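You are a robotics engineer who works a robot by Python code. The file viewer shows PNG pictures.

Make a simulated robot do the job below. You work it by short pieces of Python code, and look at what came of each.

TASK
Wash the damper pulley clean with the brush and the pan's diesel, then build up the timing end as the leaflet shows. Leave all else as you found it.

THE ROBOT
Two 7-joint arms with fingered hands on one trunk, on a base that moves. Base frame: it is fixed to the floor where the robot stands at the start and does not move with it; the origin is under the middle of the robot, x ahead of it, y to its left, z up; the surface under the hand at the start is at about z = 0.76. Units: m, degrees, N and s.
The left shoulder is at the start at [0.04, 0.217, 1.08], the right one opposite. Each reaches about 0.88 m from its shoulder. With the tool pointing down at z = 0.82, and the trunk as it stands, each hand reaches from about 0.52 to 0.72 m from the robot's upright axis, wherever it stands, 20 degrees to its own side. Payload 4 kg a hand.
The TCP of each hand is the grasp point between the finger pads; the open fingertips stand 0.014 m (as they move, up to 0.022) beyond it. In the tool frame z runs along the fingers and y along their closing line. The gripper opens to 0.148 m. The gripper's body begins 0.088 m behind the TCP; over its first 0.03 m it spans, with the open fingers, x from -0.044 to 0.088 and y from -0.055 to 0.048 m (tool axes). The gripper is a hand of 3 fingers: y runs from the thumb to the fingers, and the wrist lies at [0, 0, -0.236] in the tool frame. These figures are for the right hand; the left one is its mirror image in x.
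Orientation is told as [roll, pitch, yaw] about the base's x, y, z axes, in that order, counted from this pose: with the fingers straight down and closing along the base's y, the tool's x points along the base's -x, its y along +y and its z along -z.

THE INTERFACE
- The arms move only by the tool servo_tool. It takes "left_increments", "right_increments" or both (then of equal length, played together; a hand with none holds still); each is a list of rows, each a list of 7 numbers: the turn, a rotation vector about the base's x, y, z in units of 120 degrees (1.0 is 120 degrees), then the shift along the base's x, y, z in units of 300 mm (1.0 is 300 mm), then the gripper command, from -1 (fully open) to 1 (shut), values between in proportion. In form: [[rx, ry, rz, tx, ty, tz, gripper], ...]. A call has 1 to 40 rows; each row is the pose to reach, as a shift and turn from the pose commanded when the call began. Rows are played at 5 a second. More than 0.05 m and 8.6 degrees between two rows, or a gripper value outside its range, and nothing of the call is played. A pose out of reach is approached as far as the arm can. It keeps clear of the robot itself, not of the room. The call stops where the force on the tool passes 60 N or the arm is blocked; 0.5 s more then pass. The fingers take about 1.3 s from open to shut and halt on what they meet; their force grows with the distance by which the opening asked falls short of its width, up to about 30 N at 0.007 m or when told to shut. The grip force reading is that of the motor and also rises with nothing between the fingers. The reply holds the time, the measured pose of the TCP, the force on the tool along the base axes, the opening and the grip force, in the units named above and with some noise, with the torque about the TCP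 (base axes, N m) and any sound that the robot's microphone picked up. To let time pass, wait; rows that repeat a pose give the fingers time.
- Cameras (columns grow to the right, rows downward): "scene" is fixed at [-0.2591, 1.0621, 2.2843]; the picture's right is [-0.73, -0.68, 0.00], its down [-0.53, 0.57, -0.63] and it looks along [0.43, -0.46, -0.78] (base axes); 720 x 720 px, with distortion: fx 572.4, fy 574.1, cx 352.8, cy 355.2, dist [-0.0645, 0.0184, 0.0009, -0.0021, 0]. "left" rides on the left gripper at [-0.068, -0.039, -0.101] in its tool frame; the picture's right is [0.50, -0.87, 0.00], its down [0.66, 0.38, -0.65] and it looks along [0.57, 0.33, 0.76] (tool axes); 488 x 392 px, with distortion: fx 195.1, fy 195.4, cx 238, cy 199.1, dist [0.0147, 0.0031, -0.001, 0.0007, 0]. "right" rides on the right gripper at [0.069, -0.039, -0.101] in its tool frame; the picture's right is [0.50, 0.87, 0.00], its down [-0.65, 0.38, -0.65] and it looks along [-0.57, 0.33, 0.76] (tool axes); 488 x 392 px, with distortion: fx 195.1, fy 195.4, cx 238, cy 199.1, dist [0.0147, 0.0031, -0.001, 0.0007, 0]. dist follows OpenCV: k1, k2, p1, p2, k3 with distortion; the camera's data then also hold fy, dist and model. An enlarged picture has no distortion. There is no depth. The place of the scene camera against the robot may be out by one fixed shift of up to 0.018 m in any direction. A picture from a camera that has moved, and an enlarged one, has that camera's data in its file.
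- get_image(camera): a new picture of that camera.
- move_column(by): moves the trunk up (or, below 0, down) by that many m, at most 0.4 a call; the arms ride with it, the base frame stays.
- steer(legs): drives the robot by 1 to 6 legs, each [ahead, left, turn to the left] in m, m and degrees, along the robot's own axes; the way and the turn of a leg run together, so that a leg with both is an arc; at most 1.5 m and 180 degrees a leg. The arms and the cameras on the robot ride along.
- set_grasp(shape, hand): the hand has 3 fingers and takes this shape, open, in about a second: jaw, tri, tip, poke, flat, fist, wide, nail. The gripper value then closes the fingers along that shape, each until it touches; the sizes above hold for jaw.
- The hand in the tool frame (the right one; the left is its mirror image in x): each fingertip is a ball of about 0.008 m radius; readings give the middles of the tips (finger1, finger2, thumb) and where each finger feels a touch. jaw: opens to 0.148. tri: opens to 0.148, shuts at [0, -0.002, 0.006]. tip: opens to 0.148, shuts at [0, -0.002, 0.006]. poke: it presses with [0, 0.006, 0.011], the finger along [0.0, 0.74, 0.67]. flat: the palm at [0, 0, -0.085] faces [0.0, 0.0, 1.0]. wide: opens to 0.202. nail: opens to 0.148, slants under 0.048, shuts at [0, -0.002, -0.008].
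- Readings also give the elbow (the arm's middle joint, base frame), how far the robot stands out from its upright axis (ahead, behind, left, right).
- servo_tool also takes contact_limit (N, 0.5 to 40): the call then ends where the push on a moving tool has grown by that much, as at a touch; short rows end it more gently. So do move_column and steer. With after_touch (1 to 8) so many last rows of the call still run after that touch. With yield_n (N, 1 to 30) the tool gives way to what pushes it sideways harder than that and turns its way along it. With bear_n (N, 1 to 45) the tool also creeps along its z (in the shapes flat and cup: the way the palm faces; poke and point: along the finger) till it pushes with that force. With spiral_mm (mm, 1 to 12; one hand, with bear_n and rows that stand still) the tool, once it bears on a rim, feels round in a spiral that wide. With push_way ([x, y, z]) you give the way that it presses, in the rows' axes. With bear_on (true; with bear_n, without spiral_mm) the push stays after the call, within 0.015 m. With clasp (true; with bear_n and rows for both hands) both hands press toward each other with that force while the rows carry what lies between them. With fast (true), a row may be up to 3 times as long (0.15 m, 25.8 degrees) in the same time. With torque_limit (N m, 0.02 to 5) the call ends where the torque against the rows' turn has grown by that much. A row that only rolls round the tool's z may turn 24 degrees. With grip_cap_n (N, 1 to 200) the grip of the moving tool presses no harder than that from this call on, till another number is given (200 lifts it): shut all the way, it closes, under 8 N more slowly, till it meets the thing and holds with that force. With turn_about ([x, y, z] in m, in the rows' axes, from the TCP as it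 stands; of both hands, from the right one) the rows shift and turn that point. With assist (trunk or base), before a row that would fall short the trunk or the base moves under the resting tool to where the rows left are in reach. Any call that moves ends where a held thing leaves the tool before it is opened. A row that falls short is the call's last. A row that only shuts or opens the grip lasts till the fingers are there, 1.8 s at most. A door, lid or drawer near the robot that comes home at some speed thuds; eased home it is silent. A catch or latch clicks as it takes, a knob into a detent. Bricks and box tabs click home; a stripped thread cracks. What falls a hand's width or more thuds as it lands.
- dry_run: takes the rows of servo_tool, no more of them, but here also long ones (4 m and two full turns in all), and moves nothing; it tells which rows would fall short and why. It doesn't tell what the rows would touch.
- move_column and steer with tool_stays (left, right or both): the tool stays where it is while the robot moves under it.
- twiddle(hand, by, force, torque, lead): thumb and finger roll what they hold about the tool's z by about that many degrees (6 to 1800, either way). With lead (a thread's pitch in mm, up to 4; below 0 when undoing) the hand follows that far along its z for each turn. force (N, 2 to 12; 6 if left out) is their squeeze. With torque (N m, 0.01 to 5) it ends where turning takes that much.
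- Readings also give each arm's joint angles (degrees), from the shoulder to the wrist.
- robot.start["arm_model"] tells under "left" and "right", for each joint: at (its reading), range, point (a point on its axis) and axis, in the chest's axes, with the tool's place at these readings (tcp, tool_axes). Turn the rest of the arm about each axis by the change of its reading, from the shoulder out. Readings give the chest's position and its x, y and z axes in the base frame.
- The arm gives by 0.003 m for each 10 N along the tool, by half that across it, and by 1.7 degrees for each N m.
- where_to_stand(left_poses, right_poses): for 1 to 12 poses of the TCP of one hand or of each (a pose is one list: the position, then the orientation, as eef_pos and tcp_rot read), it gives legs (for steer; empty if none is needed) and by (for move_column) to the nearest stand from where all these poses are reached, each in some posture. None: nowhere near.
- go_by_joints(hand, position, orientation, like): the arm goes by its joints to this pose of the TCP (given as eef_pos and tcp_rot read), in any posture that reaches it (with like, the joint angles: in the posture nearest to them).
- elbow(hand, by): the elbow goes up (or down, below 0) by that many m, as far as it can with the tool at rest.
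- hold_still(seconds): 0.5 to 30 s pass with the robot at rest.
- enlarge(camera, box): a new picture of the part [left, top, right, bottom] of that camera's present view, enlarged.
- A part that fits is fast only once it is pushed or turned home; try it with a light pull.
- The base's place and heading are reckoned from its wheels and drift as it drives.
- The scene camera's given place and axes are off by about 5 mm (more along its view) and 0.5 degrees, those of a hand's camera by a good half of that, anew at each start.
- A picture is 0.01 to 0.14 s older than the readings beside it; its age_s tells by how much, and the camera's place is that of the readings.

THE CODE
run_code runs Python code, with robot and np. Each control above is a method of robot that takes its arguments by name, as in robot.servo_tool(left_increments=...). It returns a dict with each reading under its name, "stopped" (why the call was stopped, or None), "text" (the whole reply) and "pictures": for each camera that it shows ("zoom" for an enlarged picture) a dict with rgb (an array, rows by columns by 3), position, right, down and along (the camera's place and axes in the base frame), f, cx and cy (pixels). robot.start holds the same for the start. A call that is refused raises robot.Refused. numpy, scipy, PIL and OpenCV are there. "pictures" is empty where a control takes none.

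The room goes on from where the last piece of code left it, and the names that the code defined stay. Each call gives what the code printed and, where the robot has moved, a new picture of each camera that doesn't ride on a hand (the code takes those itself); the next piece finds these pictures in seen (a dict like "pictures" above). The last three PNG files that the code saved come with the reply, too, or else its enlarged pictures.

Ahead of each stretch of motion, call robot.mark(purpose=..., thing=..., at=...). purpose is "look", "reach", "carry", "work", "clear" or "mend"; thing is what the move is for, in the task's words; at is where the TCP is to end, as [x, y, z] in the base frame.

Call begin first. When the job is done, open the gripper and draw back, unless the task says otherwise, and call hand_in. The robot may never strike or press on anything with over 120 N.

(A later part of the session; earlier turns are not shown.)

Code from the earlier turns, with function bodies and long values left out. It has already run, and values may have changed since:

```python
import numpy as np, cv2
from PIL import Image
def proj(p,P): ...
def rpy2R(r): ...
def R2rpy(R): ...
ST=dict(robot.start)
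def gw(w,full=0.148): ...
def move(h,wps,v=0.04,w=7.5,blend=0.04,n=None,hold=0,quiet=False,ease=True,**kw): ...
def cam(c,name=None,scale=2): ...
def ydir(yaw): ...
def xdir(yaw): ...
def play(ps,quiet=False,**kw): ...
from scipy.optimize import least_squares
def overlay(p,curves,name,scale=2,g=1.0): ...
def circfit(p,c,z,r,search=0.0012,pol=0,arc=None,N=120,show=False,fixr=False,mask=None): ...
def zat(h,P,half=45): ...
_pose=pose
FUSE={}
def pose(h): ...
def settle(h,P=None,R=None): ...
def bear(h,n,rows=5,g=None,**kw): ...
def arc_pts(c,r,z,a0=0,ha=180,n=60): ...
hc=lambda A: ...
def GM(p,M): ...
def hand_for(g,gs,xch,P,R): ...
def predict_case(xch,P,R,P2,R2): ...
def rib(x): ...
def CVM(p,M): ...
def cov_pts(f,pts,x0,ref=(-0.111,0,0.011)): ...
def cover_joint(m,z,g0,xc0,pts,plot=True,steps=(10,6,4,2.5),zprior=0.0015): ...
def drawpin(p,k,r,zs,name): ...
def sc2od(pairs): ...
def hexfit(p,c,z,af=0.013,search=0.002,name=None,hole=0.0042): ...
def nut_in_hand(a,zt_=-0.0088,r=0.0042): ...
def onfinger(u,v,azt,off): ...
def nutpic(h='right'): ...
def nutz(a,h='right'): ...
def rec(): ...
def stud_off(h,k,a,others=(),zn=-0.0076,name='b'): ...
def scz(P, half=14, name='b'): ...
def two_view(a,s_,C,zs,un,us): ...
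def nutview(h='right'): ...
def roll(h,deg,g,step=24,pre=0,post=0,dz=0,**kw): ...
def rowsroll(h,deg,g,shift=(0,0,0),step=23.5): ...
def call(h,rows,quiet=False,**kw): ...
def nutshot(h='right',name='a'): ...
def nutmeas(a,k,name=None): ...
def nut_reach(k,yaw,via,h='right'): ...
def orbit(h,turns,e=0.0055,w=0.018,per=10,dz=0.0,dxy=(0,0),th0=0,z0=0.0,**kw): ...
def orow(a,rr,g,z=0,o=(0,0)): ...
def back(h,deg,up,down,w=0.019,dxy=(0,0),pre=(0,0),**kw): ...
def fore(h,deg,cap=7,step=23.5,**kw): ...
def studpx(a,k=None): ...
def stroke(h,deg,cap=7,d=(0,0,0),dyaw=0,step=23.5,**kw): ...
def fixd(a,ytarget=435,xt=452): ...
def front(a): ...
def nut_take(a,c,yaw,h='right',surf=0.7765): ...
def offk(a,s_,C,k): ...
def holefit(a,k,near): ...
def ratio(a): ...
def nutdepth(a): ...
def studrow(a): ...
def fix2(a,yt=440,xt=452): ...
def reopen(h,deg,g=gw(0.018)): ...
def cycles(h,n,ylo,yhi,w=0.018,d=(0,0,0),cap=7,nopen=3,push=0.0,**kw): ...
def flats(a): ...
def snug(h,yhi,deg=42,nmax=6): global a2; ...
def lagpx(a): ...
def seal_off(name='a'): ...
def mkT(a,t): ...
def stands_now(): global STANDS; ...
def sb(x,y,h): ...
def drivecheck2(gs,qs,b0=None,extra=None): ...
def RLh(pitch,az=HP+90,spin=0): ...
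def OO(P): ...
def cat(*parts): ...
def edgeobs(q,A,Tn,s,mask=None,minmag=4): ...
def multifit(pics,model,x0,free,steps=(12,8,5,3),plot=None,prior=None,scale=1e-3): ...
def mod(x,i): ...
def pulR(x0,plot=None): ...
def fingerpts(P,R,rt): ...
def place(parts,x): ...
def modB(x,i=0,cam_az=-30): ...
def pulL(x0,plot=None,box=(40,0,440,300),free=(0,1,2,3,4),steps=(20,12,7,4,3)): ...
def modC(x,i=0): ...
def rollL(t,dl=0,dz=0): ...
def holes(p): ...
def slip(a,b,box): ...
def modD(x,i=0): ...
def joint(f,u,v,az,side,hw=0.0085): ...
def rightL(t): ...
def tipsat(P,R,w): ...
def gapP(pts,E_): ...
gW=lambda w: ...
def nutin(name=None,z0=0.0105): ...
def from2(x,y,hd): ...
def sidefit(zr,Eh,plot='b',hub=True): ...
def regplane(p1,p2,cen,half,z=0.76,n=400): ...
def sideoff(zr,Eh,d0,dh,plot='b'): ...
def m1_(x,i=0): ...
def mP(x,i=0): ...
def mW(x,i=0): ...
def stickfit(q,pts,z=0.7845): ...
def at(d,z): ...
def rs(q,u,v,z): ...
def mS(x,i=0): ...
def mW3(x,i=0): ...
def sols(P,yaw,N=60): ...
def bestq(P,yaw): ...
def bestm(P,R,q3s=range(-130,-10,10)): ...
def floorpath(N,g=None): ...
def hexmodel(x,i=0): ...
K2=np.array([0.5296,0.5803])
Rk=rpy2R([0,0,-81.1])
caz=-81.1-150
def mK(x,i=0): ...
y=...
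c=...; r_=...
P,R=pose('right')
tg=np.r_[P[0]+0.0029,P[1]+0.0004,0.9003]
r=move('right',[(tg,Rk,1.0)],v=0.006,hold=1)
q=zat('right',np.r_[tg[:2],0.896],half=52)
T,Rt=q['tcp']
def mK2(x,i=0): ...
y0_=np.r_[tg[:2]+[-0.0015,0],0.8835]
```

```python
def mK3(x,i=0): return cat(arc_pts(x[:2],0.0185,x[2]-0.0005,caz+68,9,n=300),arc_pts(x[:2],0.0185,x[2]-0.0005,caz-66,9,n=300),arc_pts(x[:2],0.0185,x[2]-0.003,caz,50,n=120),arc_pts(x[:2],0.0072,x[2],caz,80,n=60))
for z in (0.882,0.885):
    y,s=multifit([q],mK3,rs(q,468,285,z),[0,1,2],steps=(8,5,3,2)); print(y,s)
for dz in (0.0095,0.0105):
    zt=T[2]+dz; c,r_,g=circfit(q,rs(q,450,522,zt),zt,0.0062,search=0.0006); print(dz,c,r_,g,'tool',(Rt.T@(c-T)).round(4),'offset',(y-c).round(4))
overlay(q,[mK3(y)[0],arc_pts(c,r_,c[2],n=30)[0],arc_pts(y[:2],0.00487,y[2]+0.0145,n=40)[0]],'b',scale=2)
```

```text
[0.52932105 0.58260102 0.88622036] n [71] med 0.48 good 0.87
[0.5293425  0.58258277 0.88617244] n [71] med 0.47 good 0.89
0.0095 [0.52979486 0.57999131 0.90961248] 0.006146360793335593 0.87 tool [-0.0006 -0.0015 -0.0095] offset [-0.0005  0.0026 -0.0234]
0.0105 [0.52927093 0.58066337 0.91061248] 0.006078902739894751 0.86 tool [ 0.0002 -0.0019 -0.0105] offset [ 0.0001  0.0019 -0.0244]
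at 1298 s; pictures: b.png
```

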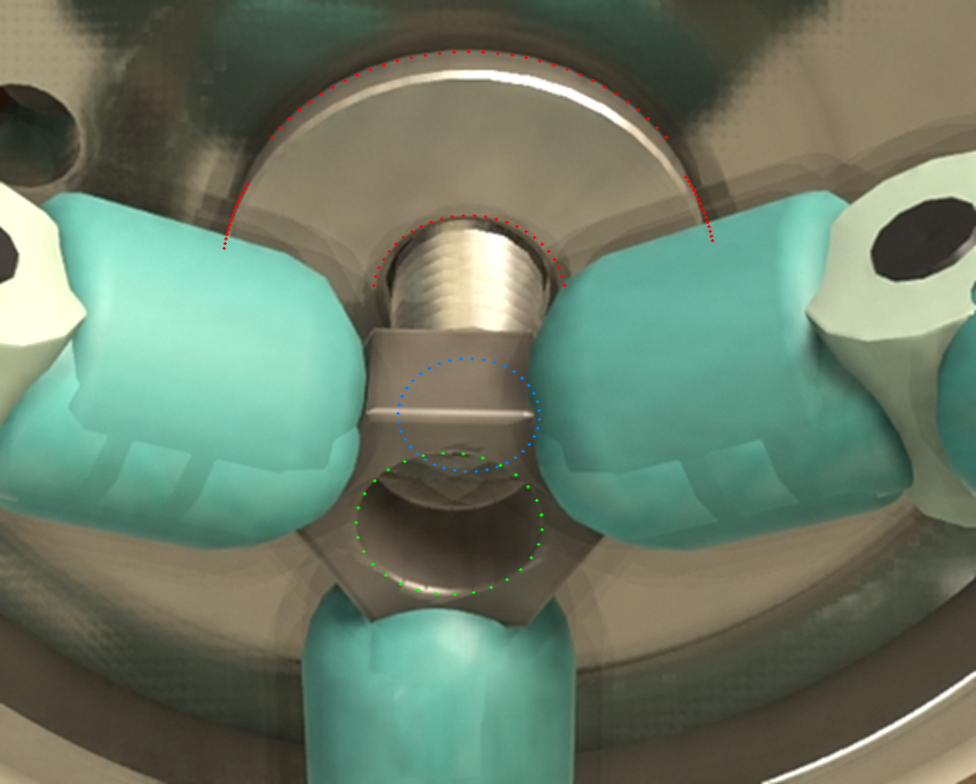

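```python
def mK4(x,i=0): return cat(arc_pts(x[:2],0.0185,x[2]-0.0005,caz+62,8,n=300),arc_pts(x[:2],0.0185,x[2]-0.0005,caz-60,8,n=300),arc_pts(x[:2],0.0185,x[2]-0.003,caz,50,n=120),arc_pts(x[:2],0.00487,x[2]+0.0145,caz+180,35,n=120))
for z in (0.882,0.8835,0.885):
    y0_=np.r_[np.array([0.5293,0.5826])-xdir(caz)[:2]*(0.8862-z)*0.62,z]
    y,s=multifit([q],mK4,y0_,[0,1,2],steps=(5,3,2)); print(y,s)
qq=zat('right',np.r_[c[:2],0.905],half=22)
overlay(qq,[arc_pts(y[:2],0.00487,y[2]+0.0145,n=40)[0],arc_pts(y[:2],0.006,y[2]+0.0133,n=40)[0]],'a',scale=2,g=0.6)
overlay(q,[mK4(y)[0]],'b',scale=2)
```

```text
[0.53286627 0.57974549 0.87980618] n [59] med 0.96 good 0.51
[0.5301738  0.58135569 0.8828785 ] n [76] med 0.28 good 0.83
[0.52969087 0.58210511 0.88481375] n [75] med 0.26 good 0.85
at 1298 s; pictures: a.png, b.png
```

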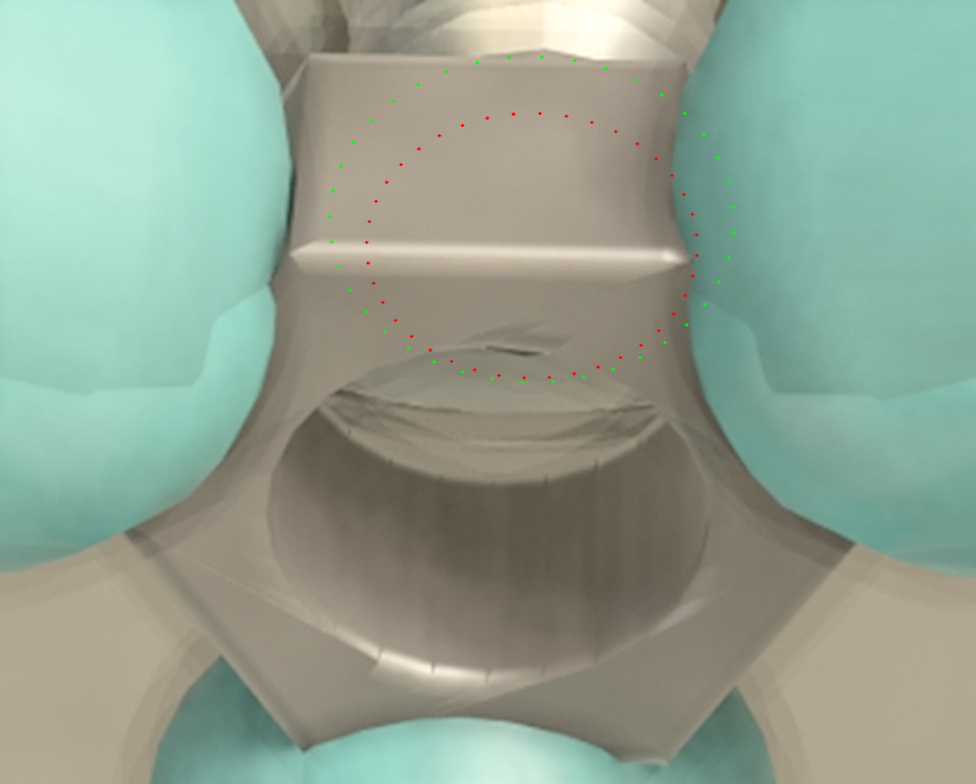

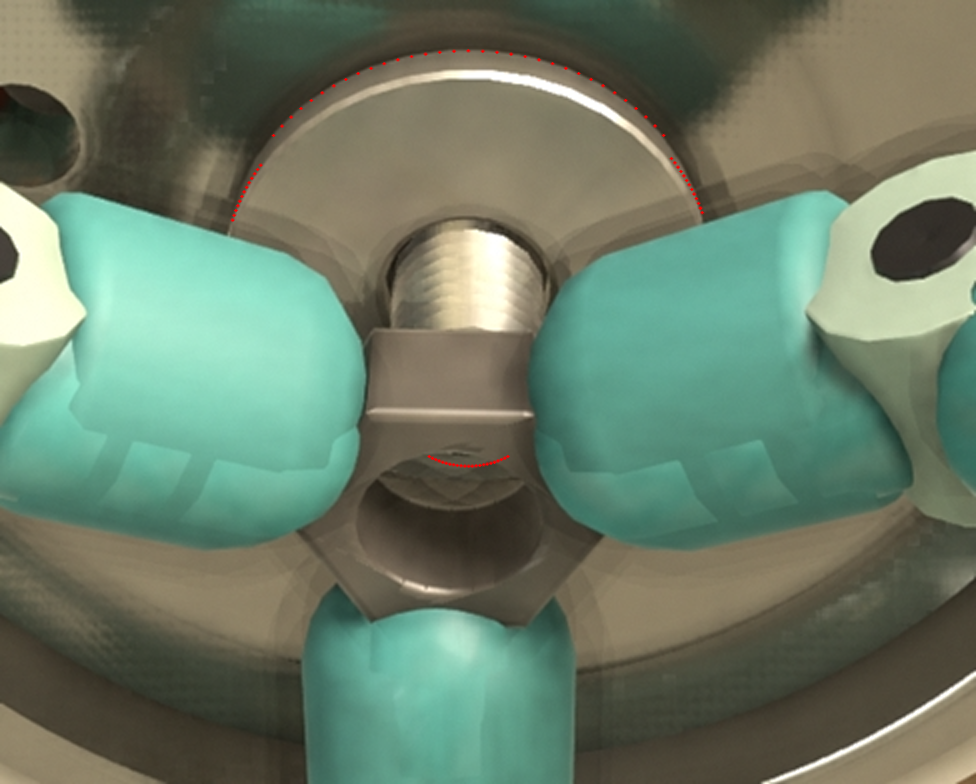

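```python
settle('right',*q['tcp']); P,R=pose('right'); z0=ST['right_eef_pos'][2]
r=play({'right':[(P+[0.0008,0.0009,-0.0005],R,1.0)]*2},quiet=True)
r=bear('right',2.5,rows=5)
q=zat('right',np.r_[tg[:2],0.896],half=52); T,Rt=q['tcp']; print(T,z0)
y,s=multifit([q],mK4,np.r_[0.5302,0.5814,0.8835],[0,1,2],steps=(20,10,5,3,2)); print(y,s,y-T)
overlay(q,[mK4(y)[0]],'b',scale=2)
```

```text
t=1299.8 stop=None
 right P=[0.5329, 0.5814, 0.8987] rot=[0.1, 0.0, -81.1] F=[1.2, -0.1, 2.9] T=[0.03, 0.03, 0.02] w=0.0156 gf=4.8
 | right_mean force: [0.26, -0.07, 0.73]
 | right_touch: [[0.0083, 0.0032, -0.0081], [-0.0081, 0.004, -0.0093], [-0.0005, -0.0106, -0.0095]]
 | stops so far: 3, the hardest at 83 N
[0.53261494 0.58135045 0.89772398] 0.9015
[0.53004401 0.58126743 0.88198032] n [78] med 0.32 good 0.83 [-2.57093790e-03 -8.30111892e-05 -1.57436566e-02]
at 1300 s; pictures: scene, b.png
```

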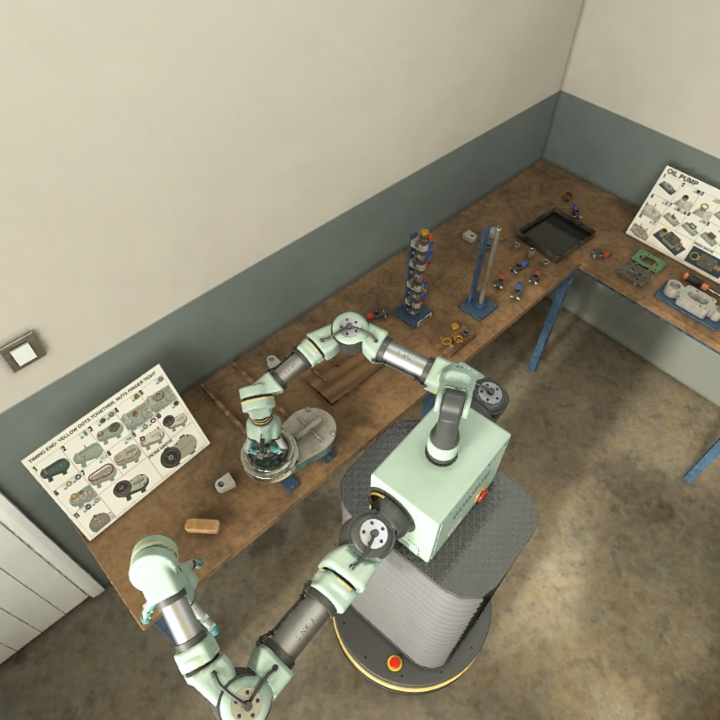

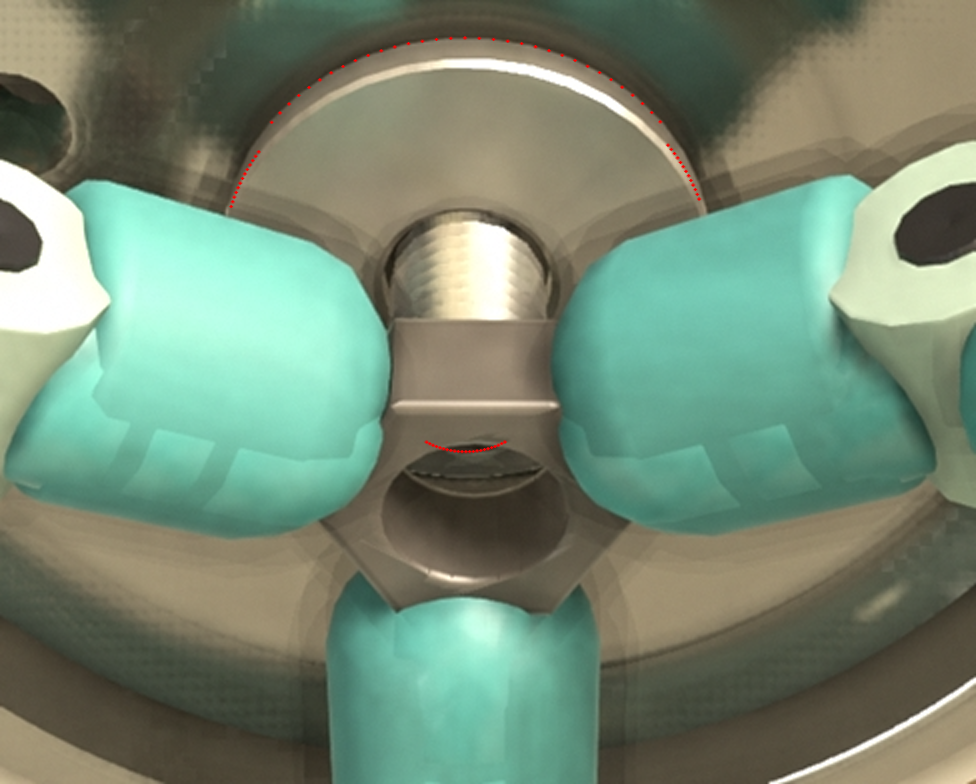

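```python
zt=T[2]+0.0105; c,r_,g=circfit(q,rs(q,476,510,zt),zt,0.0062,search=0.0006); print(c,r_,g,(Rt.T@(c-T)).round(4))
qq=zat('right',np.r_[c[:2],0.901],half=24)
Image.fromarray(cv2.resize(((np.asarray(qq['rgb'])/255.)**0.6*255).astype(np.uint8),None,fx=2,fy=2,interpolation=cv2.INTER_CUBIC)).save('a.png')
overlay(qq,[arc_pts(y[:2],0.00487,y[2]+0.0145,n=40)[0],arc_pts(y[:2],0.0185,y[2]-0.0004,n=160)[0],arc_pts(c[:2],0.0061,zt,n=40)[0],arc_pts(c[:2],0.0061,zt-0.0105,n=40)[0]],'b',scale=2,g=0.6)
print(robot.hold_still.__doc__)
```

```text
[0.53119432 0.58102975 0.90822398] 0.0060500123235901985 0.9 [-0.0001 -0.0014 -0.0105]
None
at 1300 s; pictures: a.png, b.png
```

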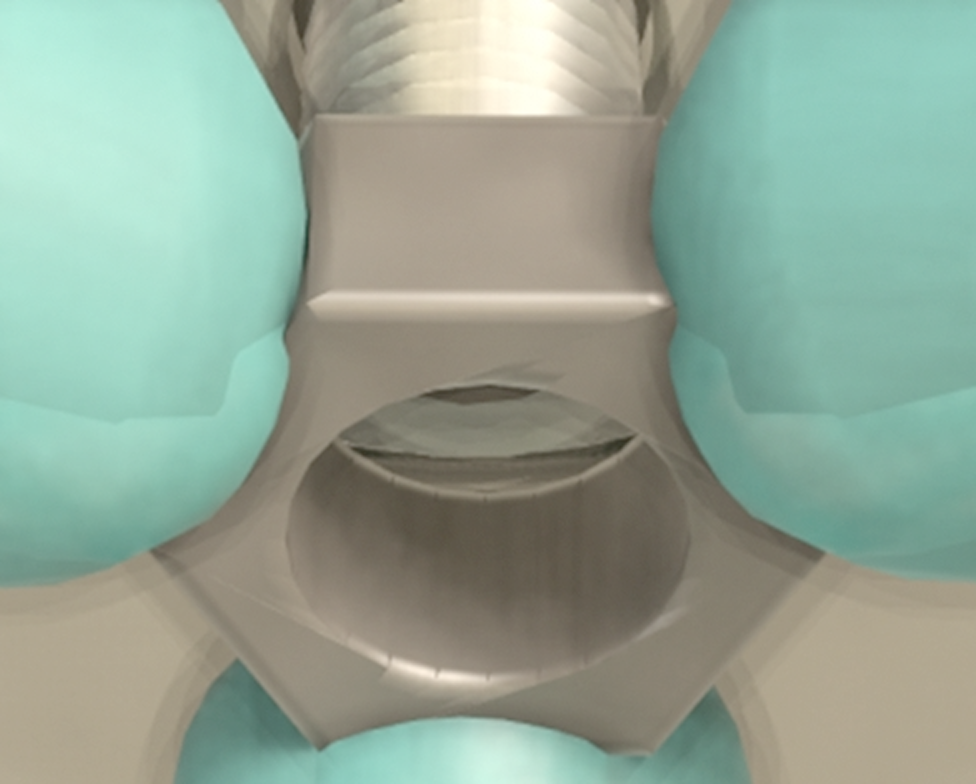

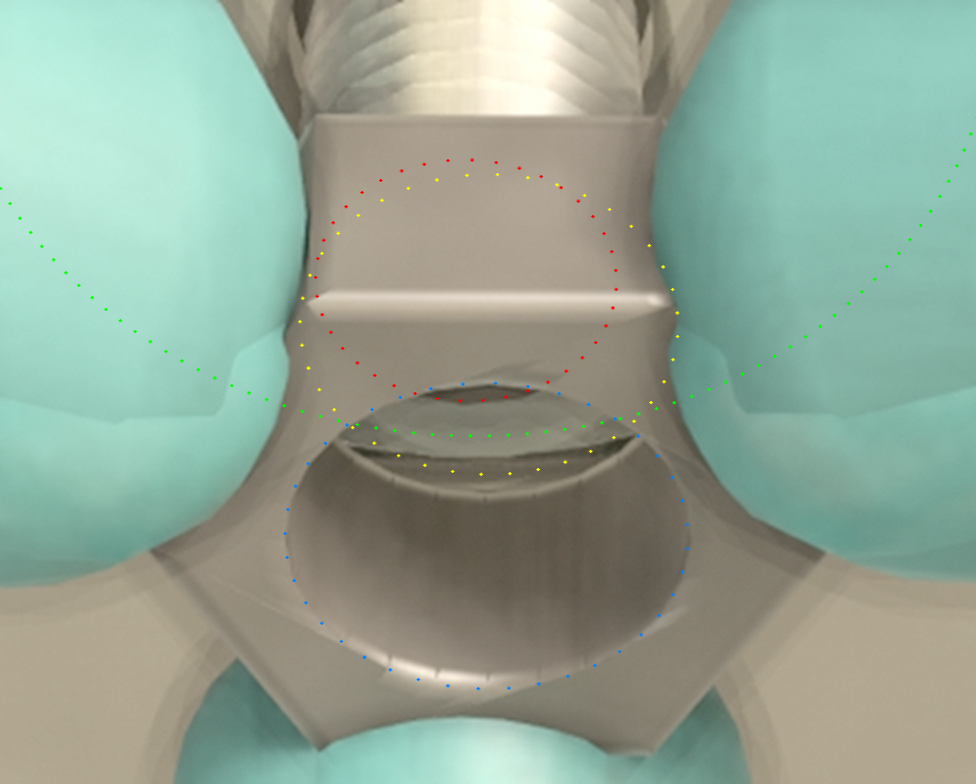

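```python
def solve(r_w,th):
    def res(x):
        a=proj(q,np.r_[x[:2]+xdir(caz)[:2]*r_w,x[2]-th]).ravel()*2; b_=proj(qq,np.r_[x[:2]-xdir(caz)[:2]*r_w,x[2]-0.0003]).ravel()*2
        return [a[1]-38,a[0]-467,(b_[1]-457)/2]
    return least_squares(res,y,x_scale=1e-3).x
for r_w,th in [(0.0185,0.003),(0.0185,0.0025),(0.0185,0.0035)]:
    x=solve(r_w,th)
    hs=least_squares(lambda h:[proj(qq,np.r_[x[:2]-xdir(caz)[:2]*0.00487,x[2]+h[0]]).ravel()[1]*2-402],[0.0145],x_scale=1e-3).x[0]
    print(x.round(4),'stud free',round(hs,4),'stud top - TCP',round(x[2]+hs-T[2],4),'offset along cam',round((x-c)@xdir(caz),4),'side',round((x-c)@ydir(caz),4))
overlay(q,[arc_pts(x[:2],0.0185,x[2]-0.0004,n=160)[0],arc_pts(x[:2],0.0185,x[2]-0.003,n=160)[0]],'b',scale=2)
```

```text
[0.5294 0.5824 0.8848] stud free 0.0134 stud top - TCP 0.0005 offset along cam 0.0022 side 0.0005
[0.5291 0.5829 0.8855] stud free 0.0134 stud top - TCP 0.0012 offset along cam 0.0028 side 0.0005
[0.5298 0.5819 0.884 ] stud free 0.0134 stud top - TCP -0.0003 offset along cam 0.0016 side 0.0005
at 1300 s; pictures: b.png
```

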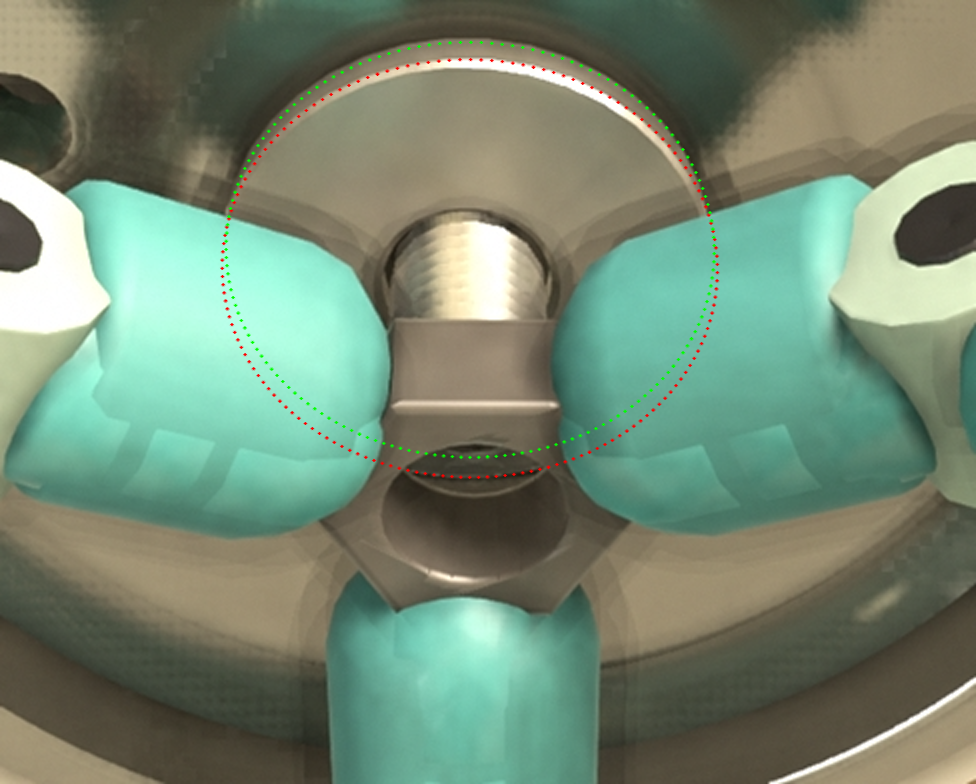

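```python
settle('right',*q['tcp']); P,R=pose('right'); Tprev=T.copy(); zprev=ST['right_eef_pos'][2]
d=0.0023*xdir(caz)+0.0005*ydir(caz)
r=play({'right':[(P+[0,0,0.0008],R,1.0),(P+d+[0,0,0.0008],R,1.0),(P+d+[0,0,0.0005],R,1.0)]},quiet=True)
r=bear('right',2.5,rows=6)
q=zat('right',np.r_[tg[:2],0.896],half=52); T,Rt=q['tcp']; print(T-Tprev,ST['right_eef_pos'][2]-zprev)
qq=zat('right',T+Rt@np.array([0,-0.0014,-0.003]),half=24)
Image.fromarray(cv2.resize(((np.asarray(qq['rgb'])/255.)**0.6*255).astype(np.uint8),None,fx=2,fy=2,interpolation=cv2.INTER_CUBIC)).save('a.png')
overlay(q,[arc_pts(x[:2],0.0185,x[2]-0.003,n=60)[0]],'b',scale=2)
```

```text
t=1302.2 stop=None
 right P=[0.5318, 0.583, 0.8934] rot=[0.1, 0.0, -81.1] F=[-1.8, -1.6, -0.4] T=[-0.01, 0.0, 0.0] w=0.0156 gf=5.3
 | right_mean force: [-0.32, -0.05, -0.23]
 | right_touch: [[0.0088, 0.0036, -0.008], [-0.0087, 0.0035, -0.0083], [0.0005, -0.0106, -0.0089]]
 | stops so far: 3, the hardest at 83 N
[-0.00134864  0.00113381 -0.00502041] -0.005300000000000082
at 1302 s; pictures: scene, a.png, b.png
```

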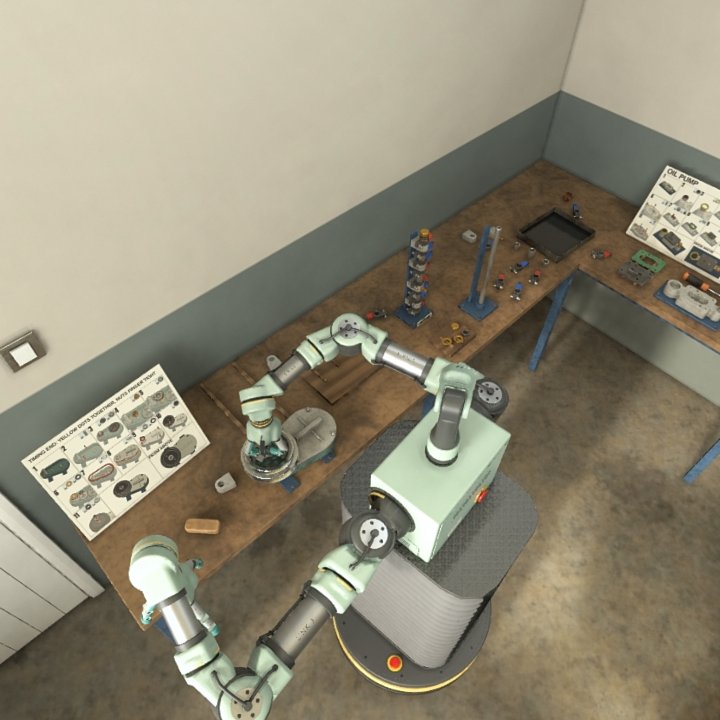

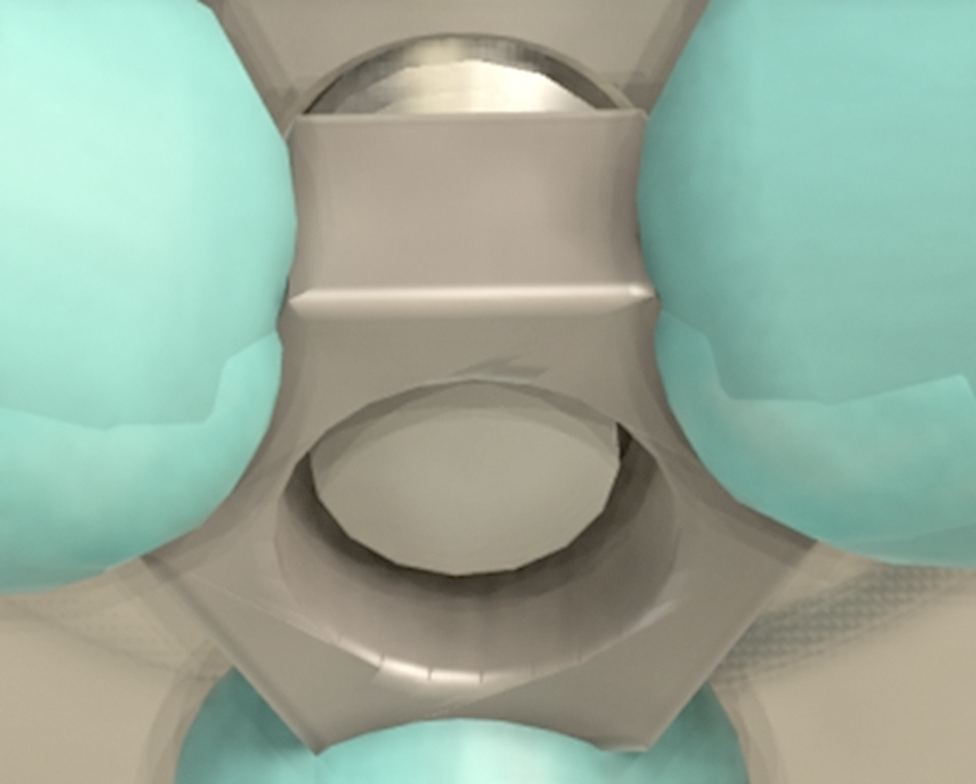

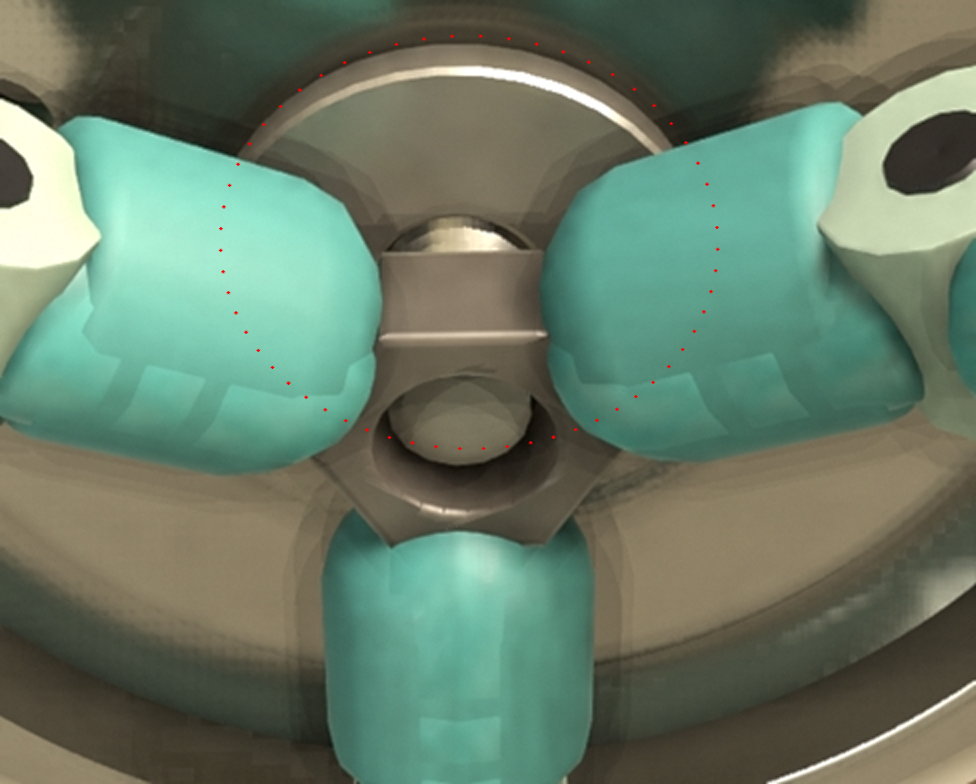

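```python
robot.mark(purpose='work',thing='big nut',at=[0.531,0.583,0.886])
r=bear('right',3,rows=4)
def look_nut(name='a'):
    q=zat('right',pose('right')[0]+[0,0,0.002],half=34); T,Rt=q['tcp']
    if name: Image.fromarray(cv2.resize(((np.asarray(q['rgb'])/255.)**0.7*255).astype(np.uint8),None,fx=2,fy=2,interpolation=cv2.INTER_CUBIC)).save(name+'.png')
    print('TCP',T.round(4),'yaw',R2rpy(Rt).round(1)); return q
q=look_nut()
```

```text
t=1303.2 stop=None
 right P=[0.5312, 0.5828, 0.8912] rot=[0.1, 0.0, -81.1] F=[-3.6, -1.2, 4.2] T=[-0.05, -0.01, -0.01] w=0.0165 gf=5.2
 | right_mean force: [-2.21, -0.92, 1.5]
 | right_touch: [[0.0082, 0.0043, -0.0082], [-0.0077, 0.0039, -0.0087], [0.0, -0.0107, -0.0092]]
 | stops so far: 3, the hardest at 83 N
TCP [0.5309 0.5829 0.8918] yaw [  0.1   0.1 -81.1]
at 1303 s; pictures: scene, a.png
```

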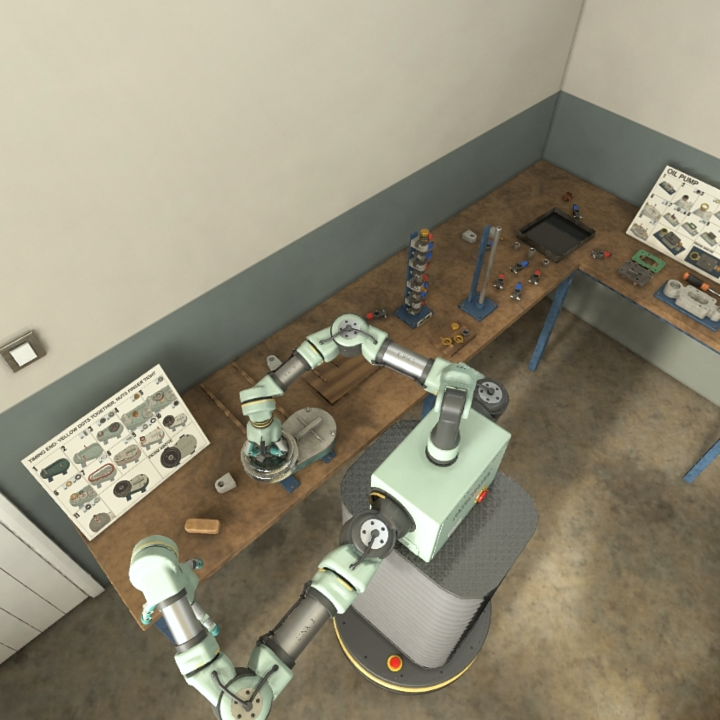

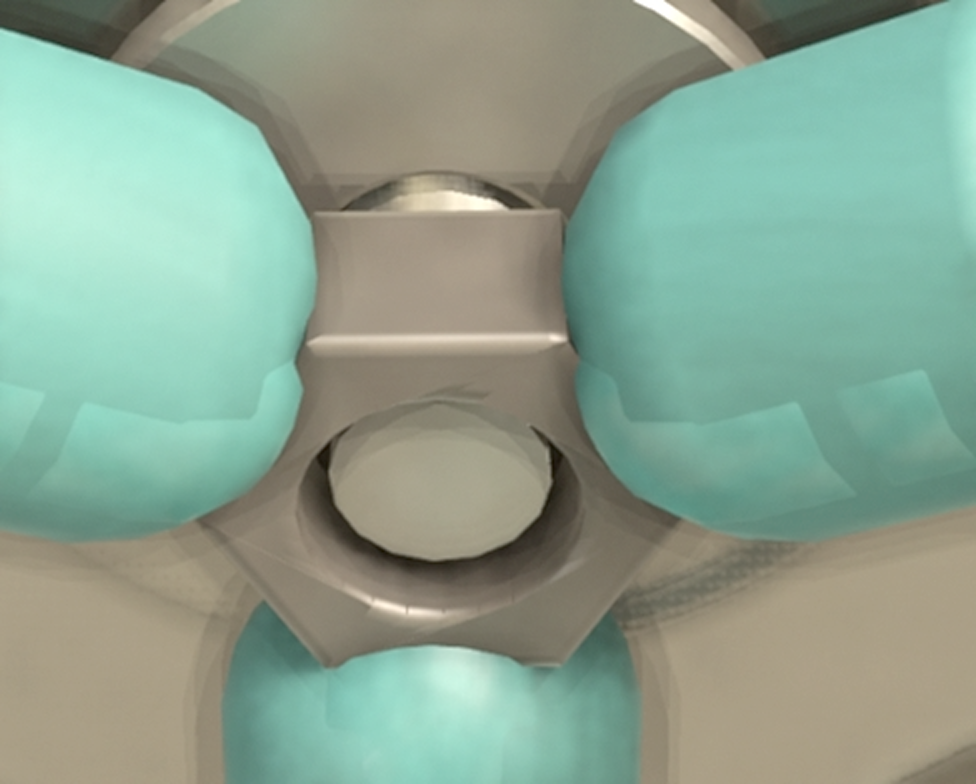

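```python
T,Rt=q['tcp']
def hexz(q,x0,free=(0,1,2,5),steps=(10,6,4,3)):
    return multifit([q],hexmodel,x0,free,steps=steps,scale=[1e-3]*3+[1]*3+[1e-3]*2)
for dz in (0.0095,0.0105,0.0115):
    zt=T[2]+dz; c,r_,g=circfit(q,rs(q,440,507,zt),zt,0.0061,search=0.0006); print(dz,c.round(4),round(r_,5),g,'rel',(c-T).round(4))
    hs=least_squares(lambda h:[proj(q,np.r_[c[:2]-xdir(caz)[:2]*0.00487,zt+h[0]]).ravel()[1]*2-561],[0.],x_scale=1e-3).x[0]
    hw=least_squares(lambda h:[proj(q,np.r_[c[:2]+xdir(caz)[:2]*0.0068,zt+h[0]]).ravel()[1]*2-171],[-0.01],x_scale=1e-3).x[0]
    hb=least_squares(lambda h:[proj(q,np.r_[c[:2]+xdir(caz)[:2]*0.009,zt+h[0]]).ravel()[1]*2-211],[-0.01],x_scale=1e-3).x[0]
    print('   stud top',round(hs,4),'washer top',round(hw,4),'nut bottom',round(hb,4))
print(ST['right_fingertips'],ST["right joints allow a turn about the tool's z of"])
```

```text
0.0095 [0.5297 0.5813 0.9013] 0.00621 0.82 rel [-0.0012 -0.0017  0.0095]
   stud top -0.0023 washer top -0.0162 nut bottom -0.0098
0.0105 [0.5292 0.5819 0.9023] 0.00614 0.82 rel [-0.0017 -0.001   0.0105]
   stud top -0.0023 washer top -0.0159 nut bottom -0.0096
0.0115 [0.5286 0.5826 0.9033] 0.00607 0.81 rel [-0.0022 -0.0003  0.0115]
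   stud top -0.0024 washer top -0.0156 nut bottom -0.0093
[[0.0131, 0.008, -0.0099], [-0.013, 0.0056, -0.0088], [-0.0004, -0.0161, -0.0094]] [340.0, -30.0]
at 1303 s; pictures: none, as the robot has not moved
```

```python
P,R=_pose('right'); FUSE.pop('right',None)
rows=[[0,0,0,-0.0016/0.3,-0.0008/0.3,0,1.0]]+rowsroll('right',-320,1.0,shift=(-0.0016,-0.0008,0))
r=call('right',rows,bear_n=3,grip_cap_n=7); print(r['right_joint angles'],r["right joints allow a turn about the tool's z of"],r['right_fingertips'])
q=look_nut(); p=cam('right','b')
```

```text
t=1307.4 stop=None
 right P=[0.5308, 0.5822, 0.8903] rot=[-0.3, -0.3, -41.4] F=[0.9, 2.5, 2.3] T=[0.01, 0.02, 0.01] w=0.0164 gf=7.1
 | right_touch: [[0.0091, 0.0042, -0.0091], [-0.0078, 0.005, -0.0089], [-0.0002, -0.0083, -0.0088]]
 | stops so far: 3, the hardest at 83 N
[83.3, -6.0, -84.8, 76.3, -136.8, 115.8, 170.3] [10.0, -350.0] [[0.0141, 0.0071, -0.0098], [-0.0127, 0.0079, -0.009], [0.0, -0.0142, -0.0089]]
TCP [0.5308 0.5831 0.8899] yaw [ -0.4  -0.2 -41.2]
at 1307 s; pictures: scene, a.png, b.png
```

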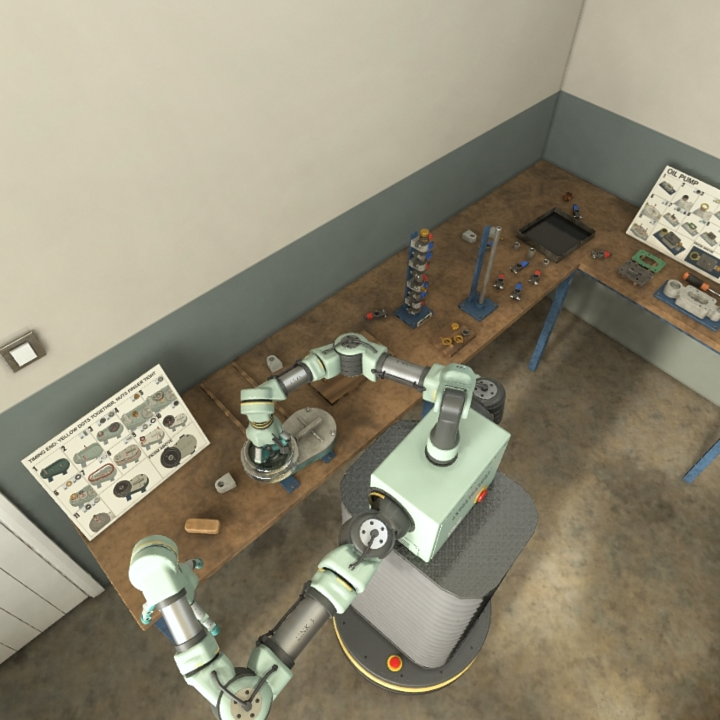

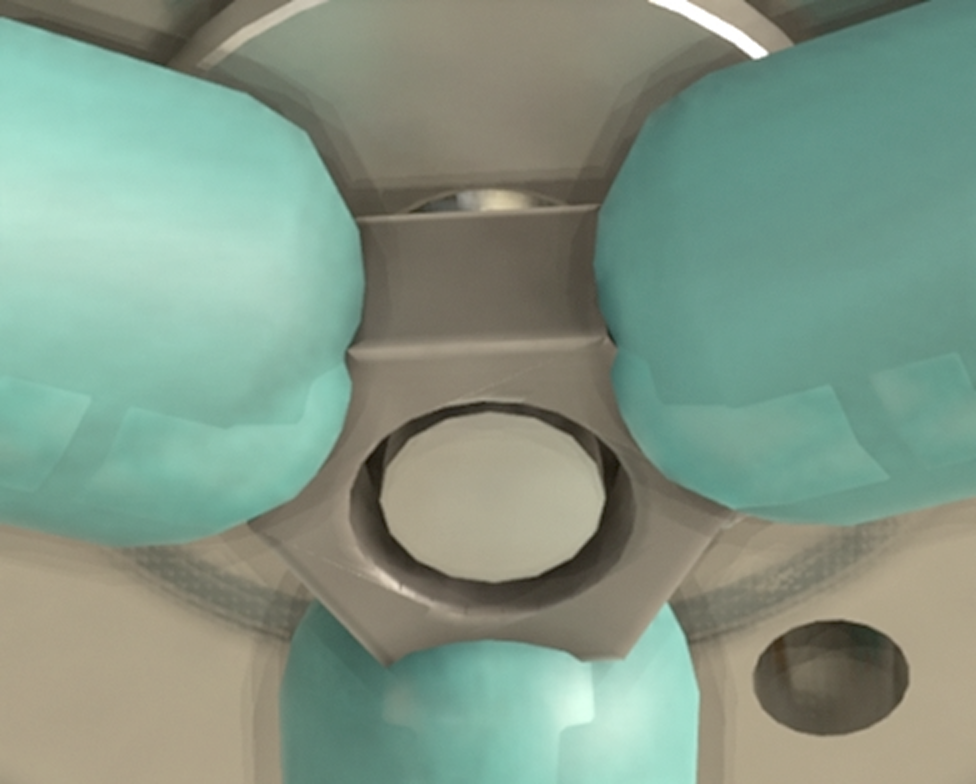

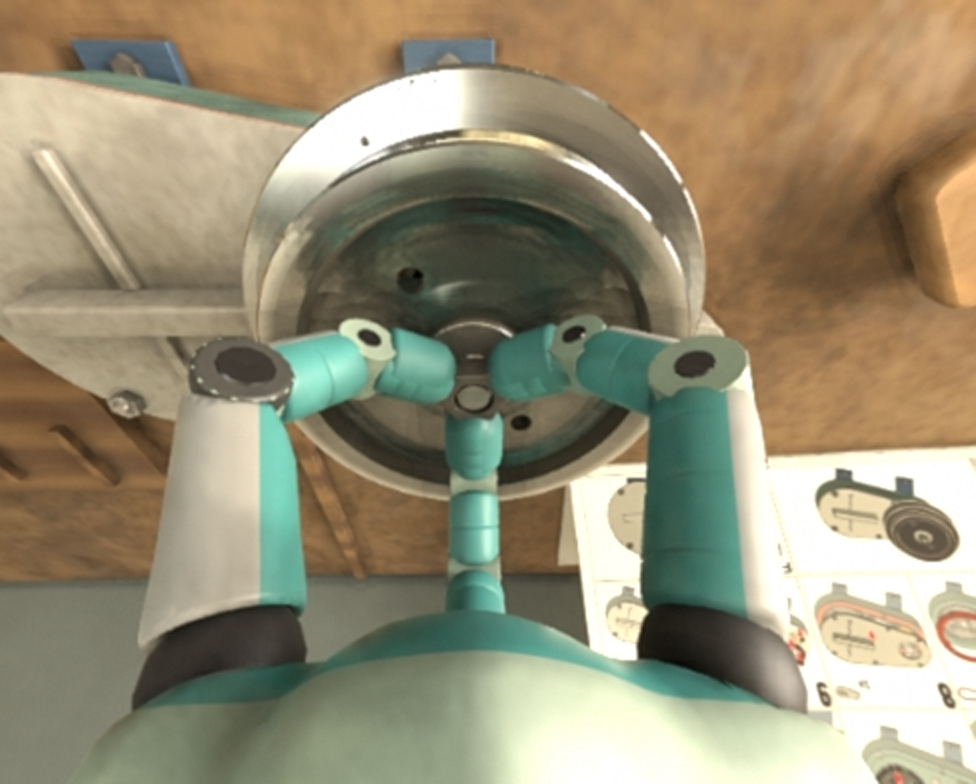

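```python
def prot(q,guess=-0.001):
    T,Rt=q['tcp']; caz=R2rpy(Rt)[2]-150; zt=T[2]+0.0105
    return caz,zt
T,Rt=q['tcp']; zt=T[2]+0.0105
c,r_,g=circfit(q,rs(q,493,508,zt),zt,0.0061,search=0.0006); c2,r2,g2=circfit(q,rs(q,493,496,zt),zt,0.0048,search=0.0004)
caz=R2rpy(Rt)[2]-150; print((c-T).round(4),r_,g,r2,g2,'stud top vs nut top',round(-(c2-c)@xdir(caz)/0.85,4))
g_=gw(0.027); dxy=np.clip((c-T)[:2]*0.6,-0.001,0.001)
r=back('right',300,up=0.0,down=0.0008,w=0.027,pre=dxy)
r=fore('right',280,cap=7); print(r['right_joint angles'])
q=look_nut()
```

```text
[ 0.0002 -0.0006  0.0105] 0.006087370455639937 0.93 0.004775760387708099 1.0 stud top vs nut top -0.0008
t=1311.9 stop=None
 right P=[0.5313, 0.581, 0.8888] rot=[0.2, -0.1, -101.4] F=[0.6, -0.4, 0.3] T=[0.05, 0.01, 0.0] w=0.0266 gf=0.1
 | stops so far: 3, the hardest at 83 N
t=1315.3 stop=None
 right P=[0.531, 0.5823, 0.8866] rot=[-0.1, -0.3, -21.3] F=[0.8, 3.5, -0.3] T=[-0.02, 0.0, 0.03] w=0.0160 gf=7.2
 | right_touch: [[0.0074, 0.0071, -0.0079], [-0.0081, 0.0049, -0.0077], [0.001, -0.0092, -0.0088]]
 | stops so far: 3, the hardest at 83 N
[85.7, -5.6, -88.2, 77.0, -131.3, 111.2, 153.4]
TCP [0.5322 0.5819 0.8862] yaw [ -0.2  -0.3 -21.2]
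at 1315 s; pictures: scene, a.png
```

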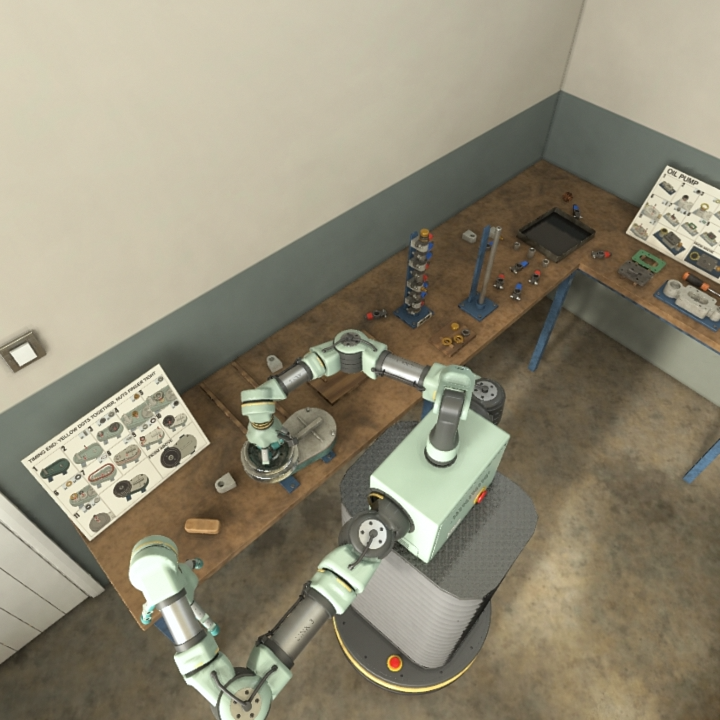

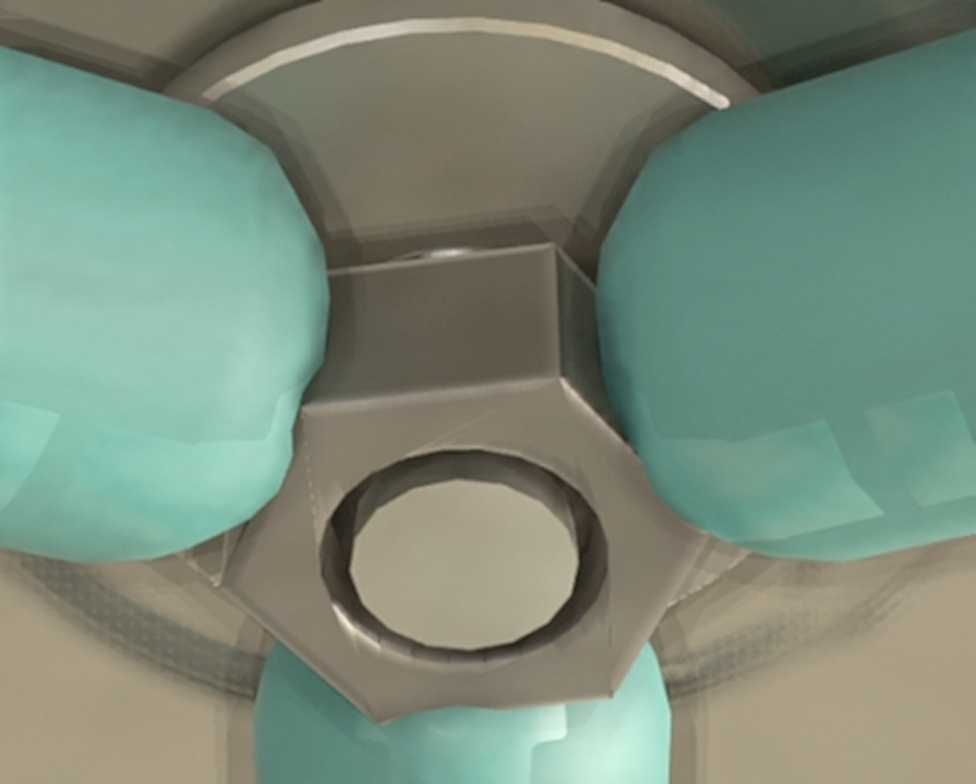

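```python
def nutstate(q,name=None,u=None):
    T,Rt=q['tcp']; yaw=R2rpy(Rt)[2]; caz=yaw-150; best=None
    for dz in (0.0095,0.0115,0.0135):
      for da in (-20,0,20):
        c0=T+[0,0,dz] if u is None else rs(q,*u,T[2]+dz)
        x,s=multifit([q],hexmodel,[*c0,0,0,yaw+da,0.018,0.0061],(0,1,2,5),steps=(14,8,5,3,2),scale=[1e-3]*3+[1]*3+[1e-3]*2)
        sc=float(s.split()[-1])*float(s.split('[')[1].split(']')[0])
        if best is None or sc>best[0]: best=(sc,x,s)
    x=best[1]; rel=(x[5]-yaw+30)%60-30
    bb=None
    for h in np.arange(-0.001,0.0051,0.001):
        try:
            c2,r2,g2=circfit(q,np.r_[x[:2],x[2]+h],x[2]+h,0.00487,search=0.0005)
            if abs(r2-0.00487)<0.0003 and (bb is None or g2>bb[0]): bb=(g2,h,c2,r2)
        except Exception: pass
    pr=None
    if bb:
        o=np.array(q['position']); d=bb[2]-o; t=((x[:2]-o[:2])@xdir(caz)[:2])/(d[:2]@xdir(caz)[:2]); pr=(o+t*d)[2]-x[2]
    print('nut rel TCP',(x[:3]-T).round(4),'angle vs hand %.1f abs %.1f'%(rel,x[5]%60),best[2],'stud proud',None if pr is None else round(pr,4),None if bb is None else bb[0])
    if name: overlay(q,[hexmodel(x)[0]]+([arc_pts(bb[2],bb[3],bb[2][2],n=30)[0]] if bb else []),name,scale=2,g=0.7)
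    return x,rel,pr
xs,rel,pr=nutstate(q,'a',u=(463,556))
```

```text
nut rel TCP [ 0.     -0.0004  0.0125] angle vs hand 14.2 abs 53.0 n [60] med 0.28 good 0.93 stud proud 0.0005 1.0
at 1315 s; pictures: a.png
```

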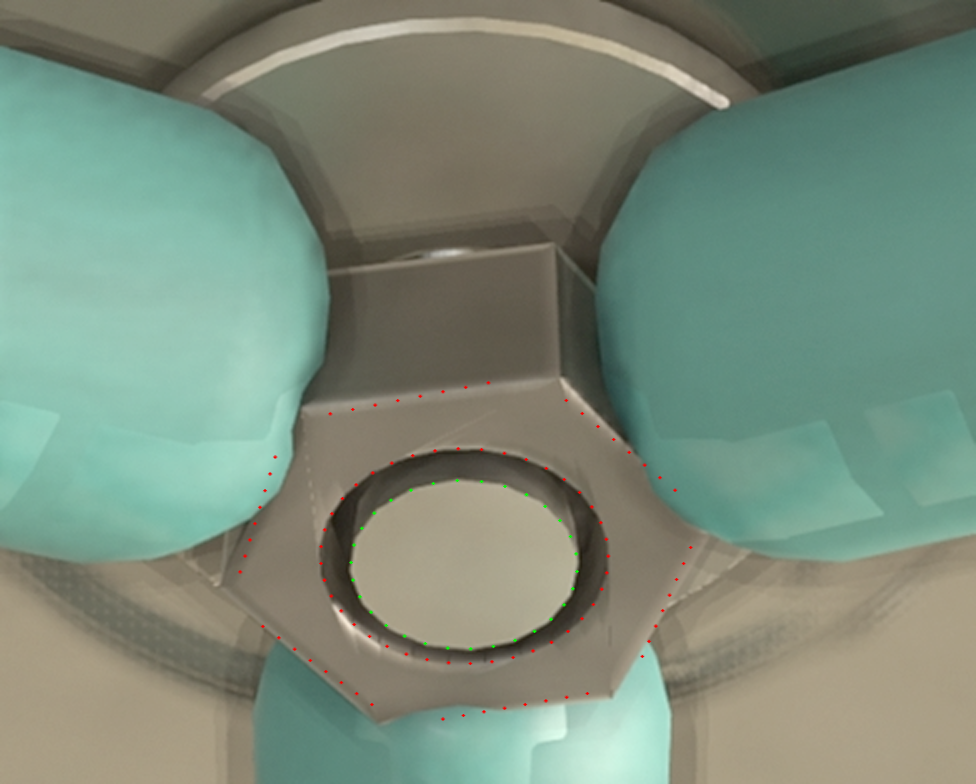

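```python
r=back('right',311,up=0.0005,down=0.0003,w=0.027,pre=(0,0.0003))
r=fore('right',305,cap=7); print(r['right_joint angles'])
q=look_nut(None); xs,rel,pr=nutstate(q,'a')
```

```text
t=1320.6 stop=None
 right P=[0.53, 0.5816, 0.8865] rot=[0.5, -0.3, -70.3] F=[0.7, -0.4, -0.6] T=[0.0, -0.04, -0.02] w=0.0262 gf=0.1
 | stops so far: 3, the hardest at 83 N
t=1324.7 stop=None
 right P=[0.5306, 0.5832, 0.8863] rot=[-0.3, -0.5, -15.6] F=[-1.1, 3.5, 0.5] T=[0.0, -0.01, 0.03] w=0.0163 gf=6.4
 | right_touch: [[0.0076, 0.0049, -0.008], [-0.0086, 0.0049, -0.0079], [-0.0003, -0.0092, -0.0101]]
 | stops so far: 3, the hardest at 83 N
[85.6, -5.6, -89.1, 77.1, -130.9, 110.2, 148.3]
TCP [0.5306 0.5823 0.8855] yaw [ -0.3  -0.4 -15.5]
nut rel TCP [-0.     -0.0004  0.012 ] angle vs hand 9.1 abs 53.6 n [57] med 0.32 good 0.79 stud proud 0.0018 0.97
at 1325 s; pictures: scene, a.png
```

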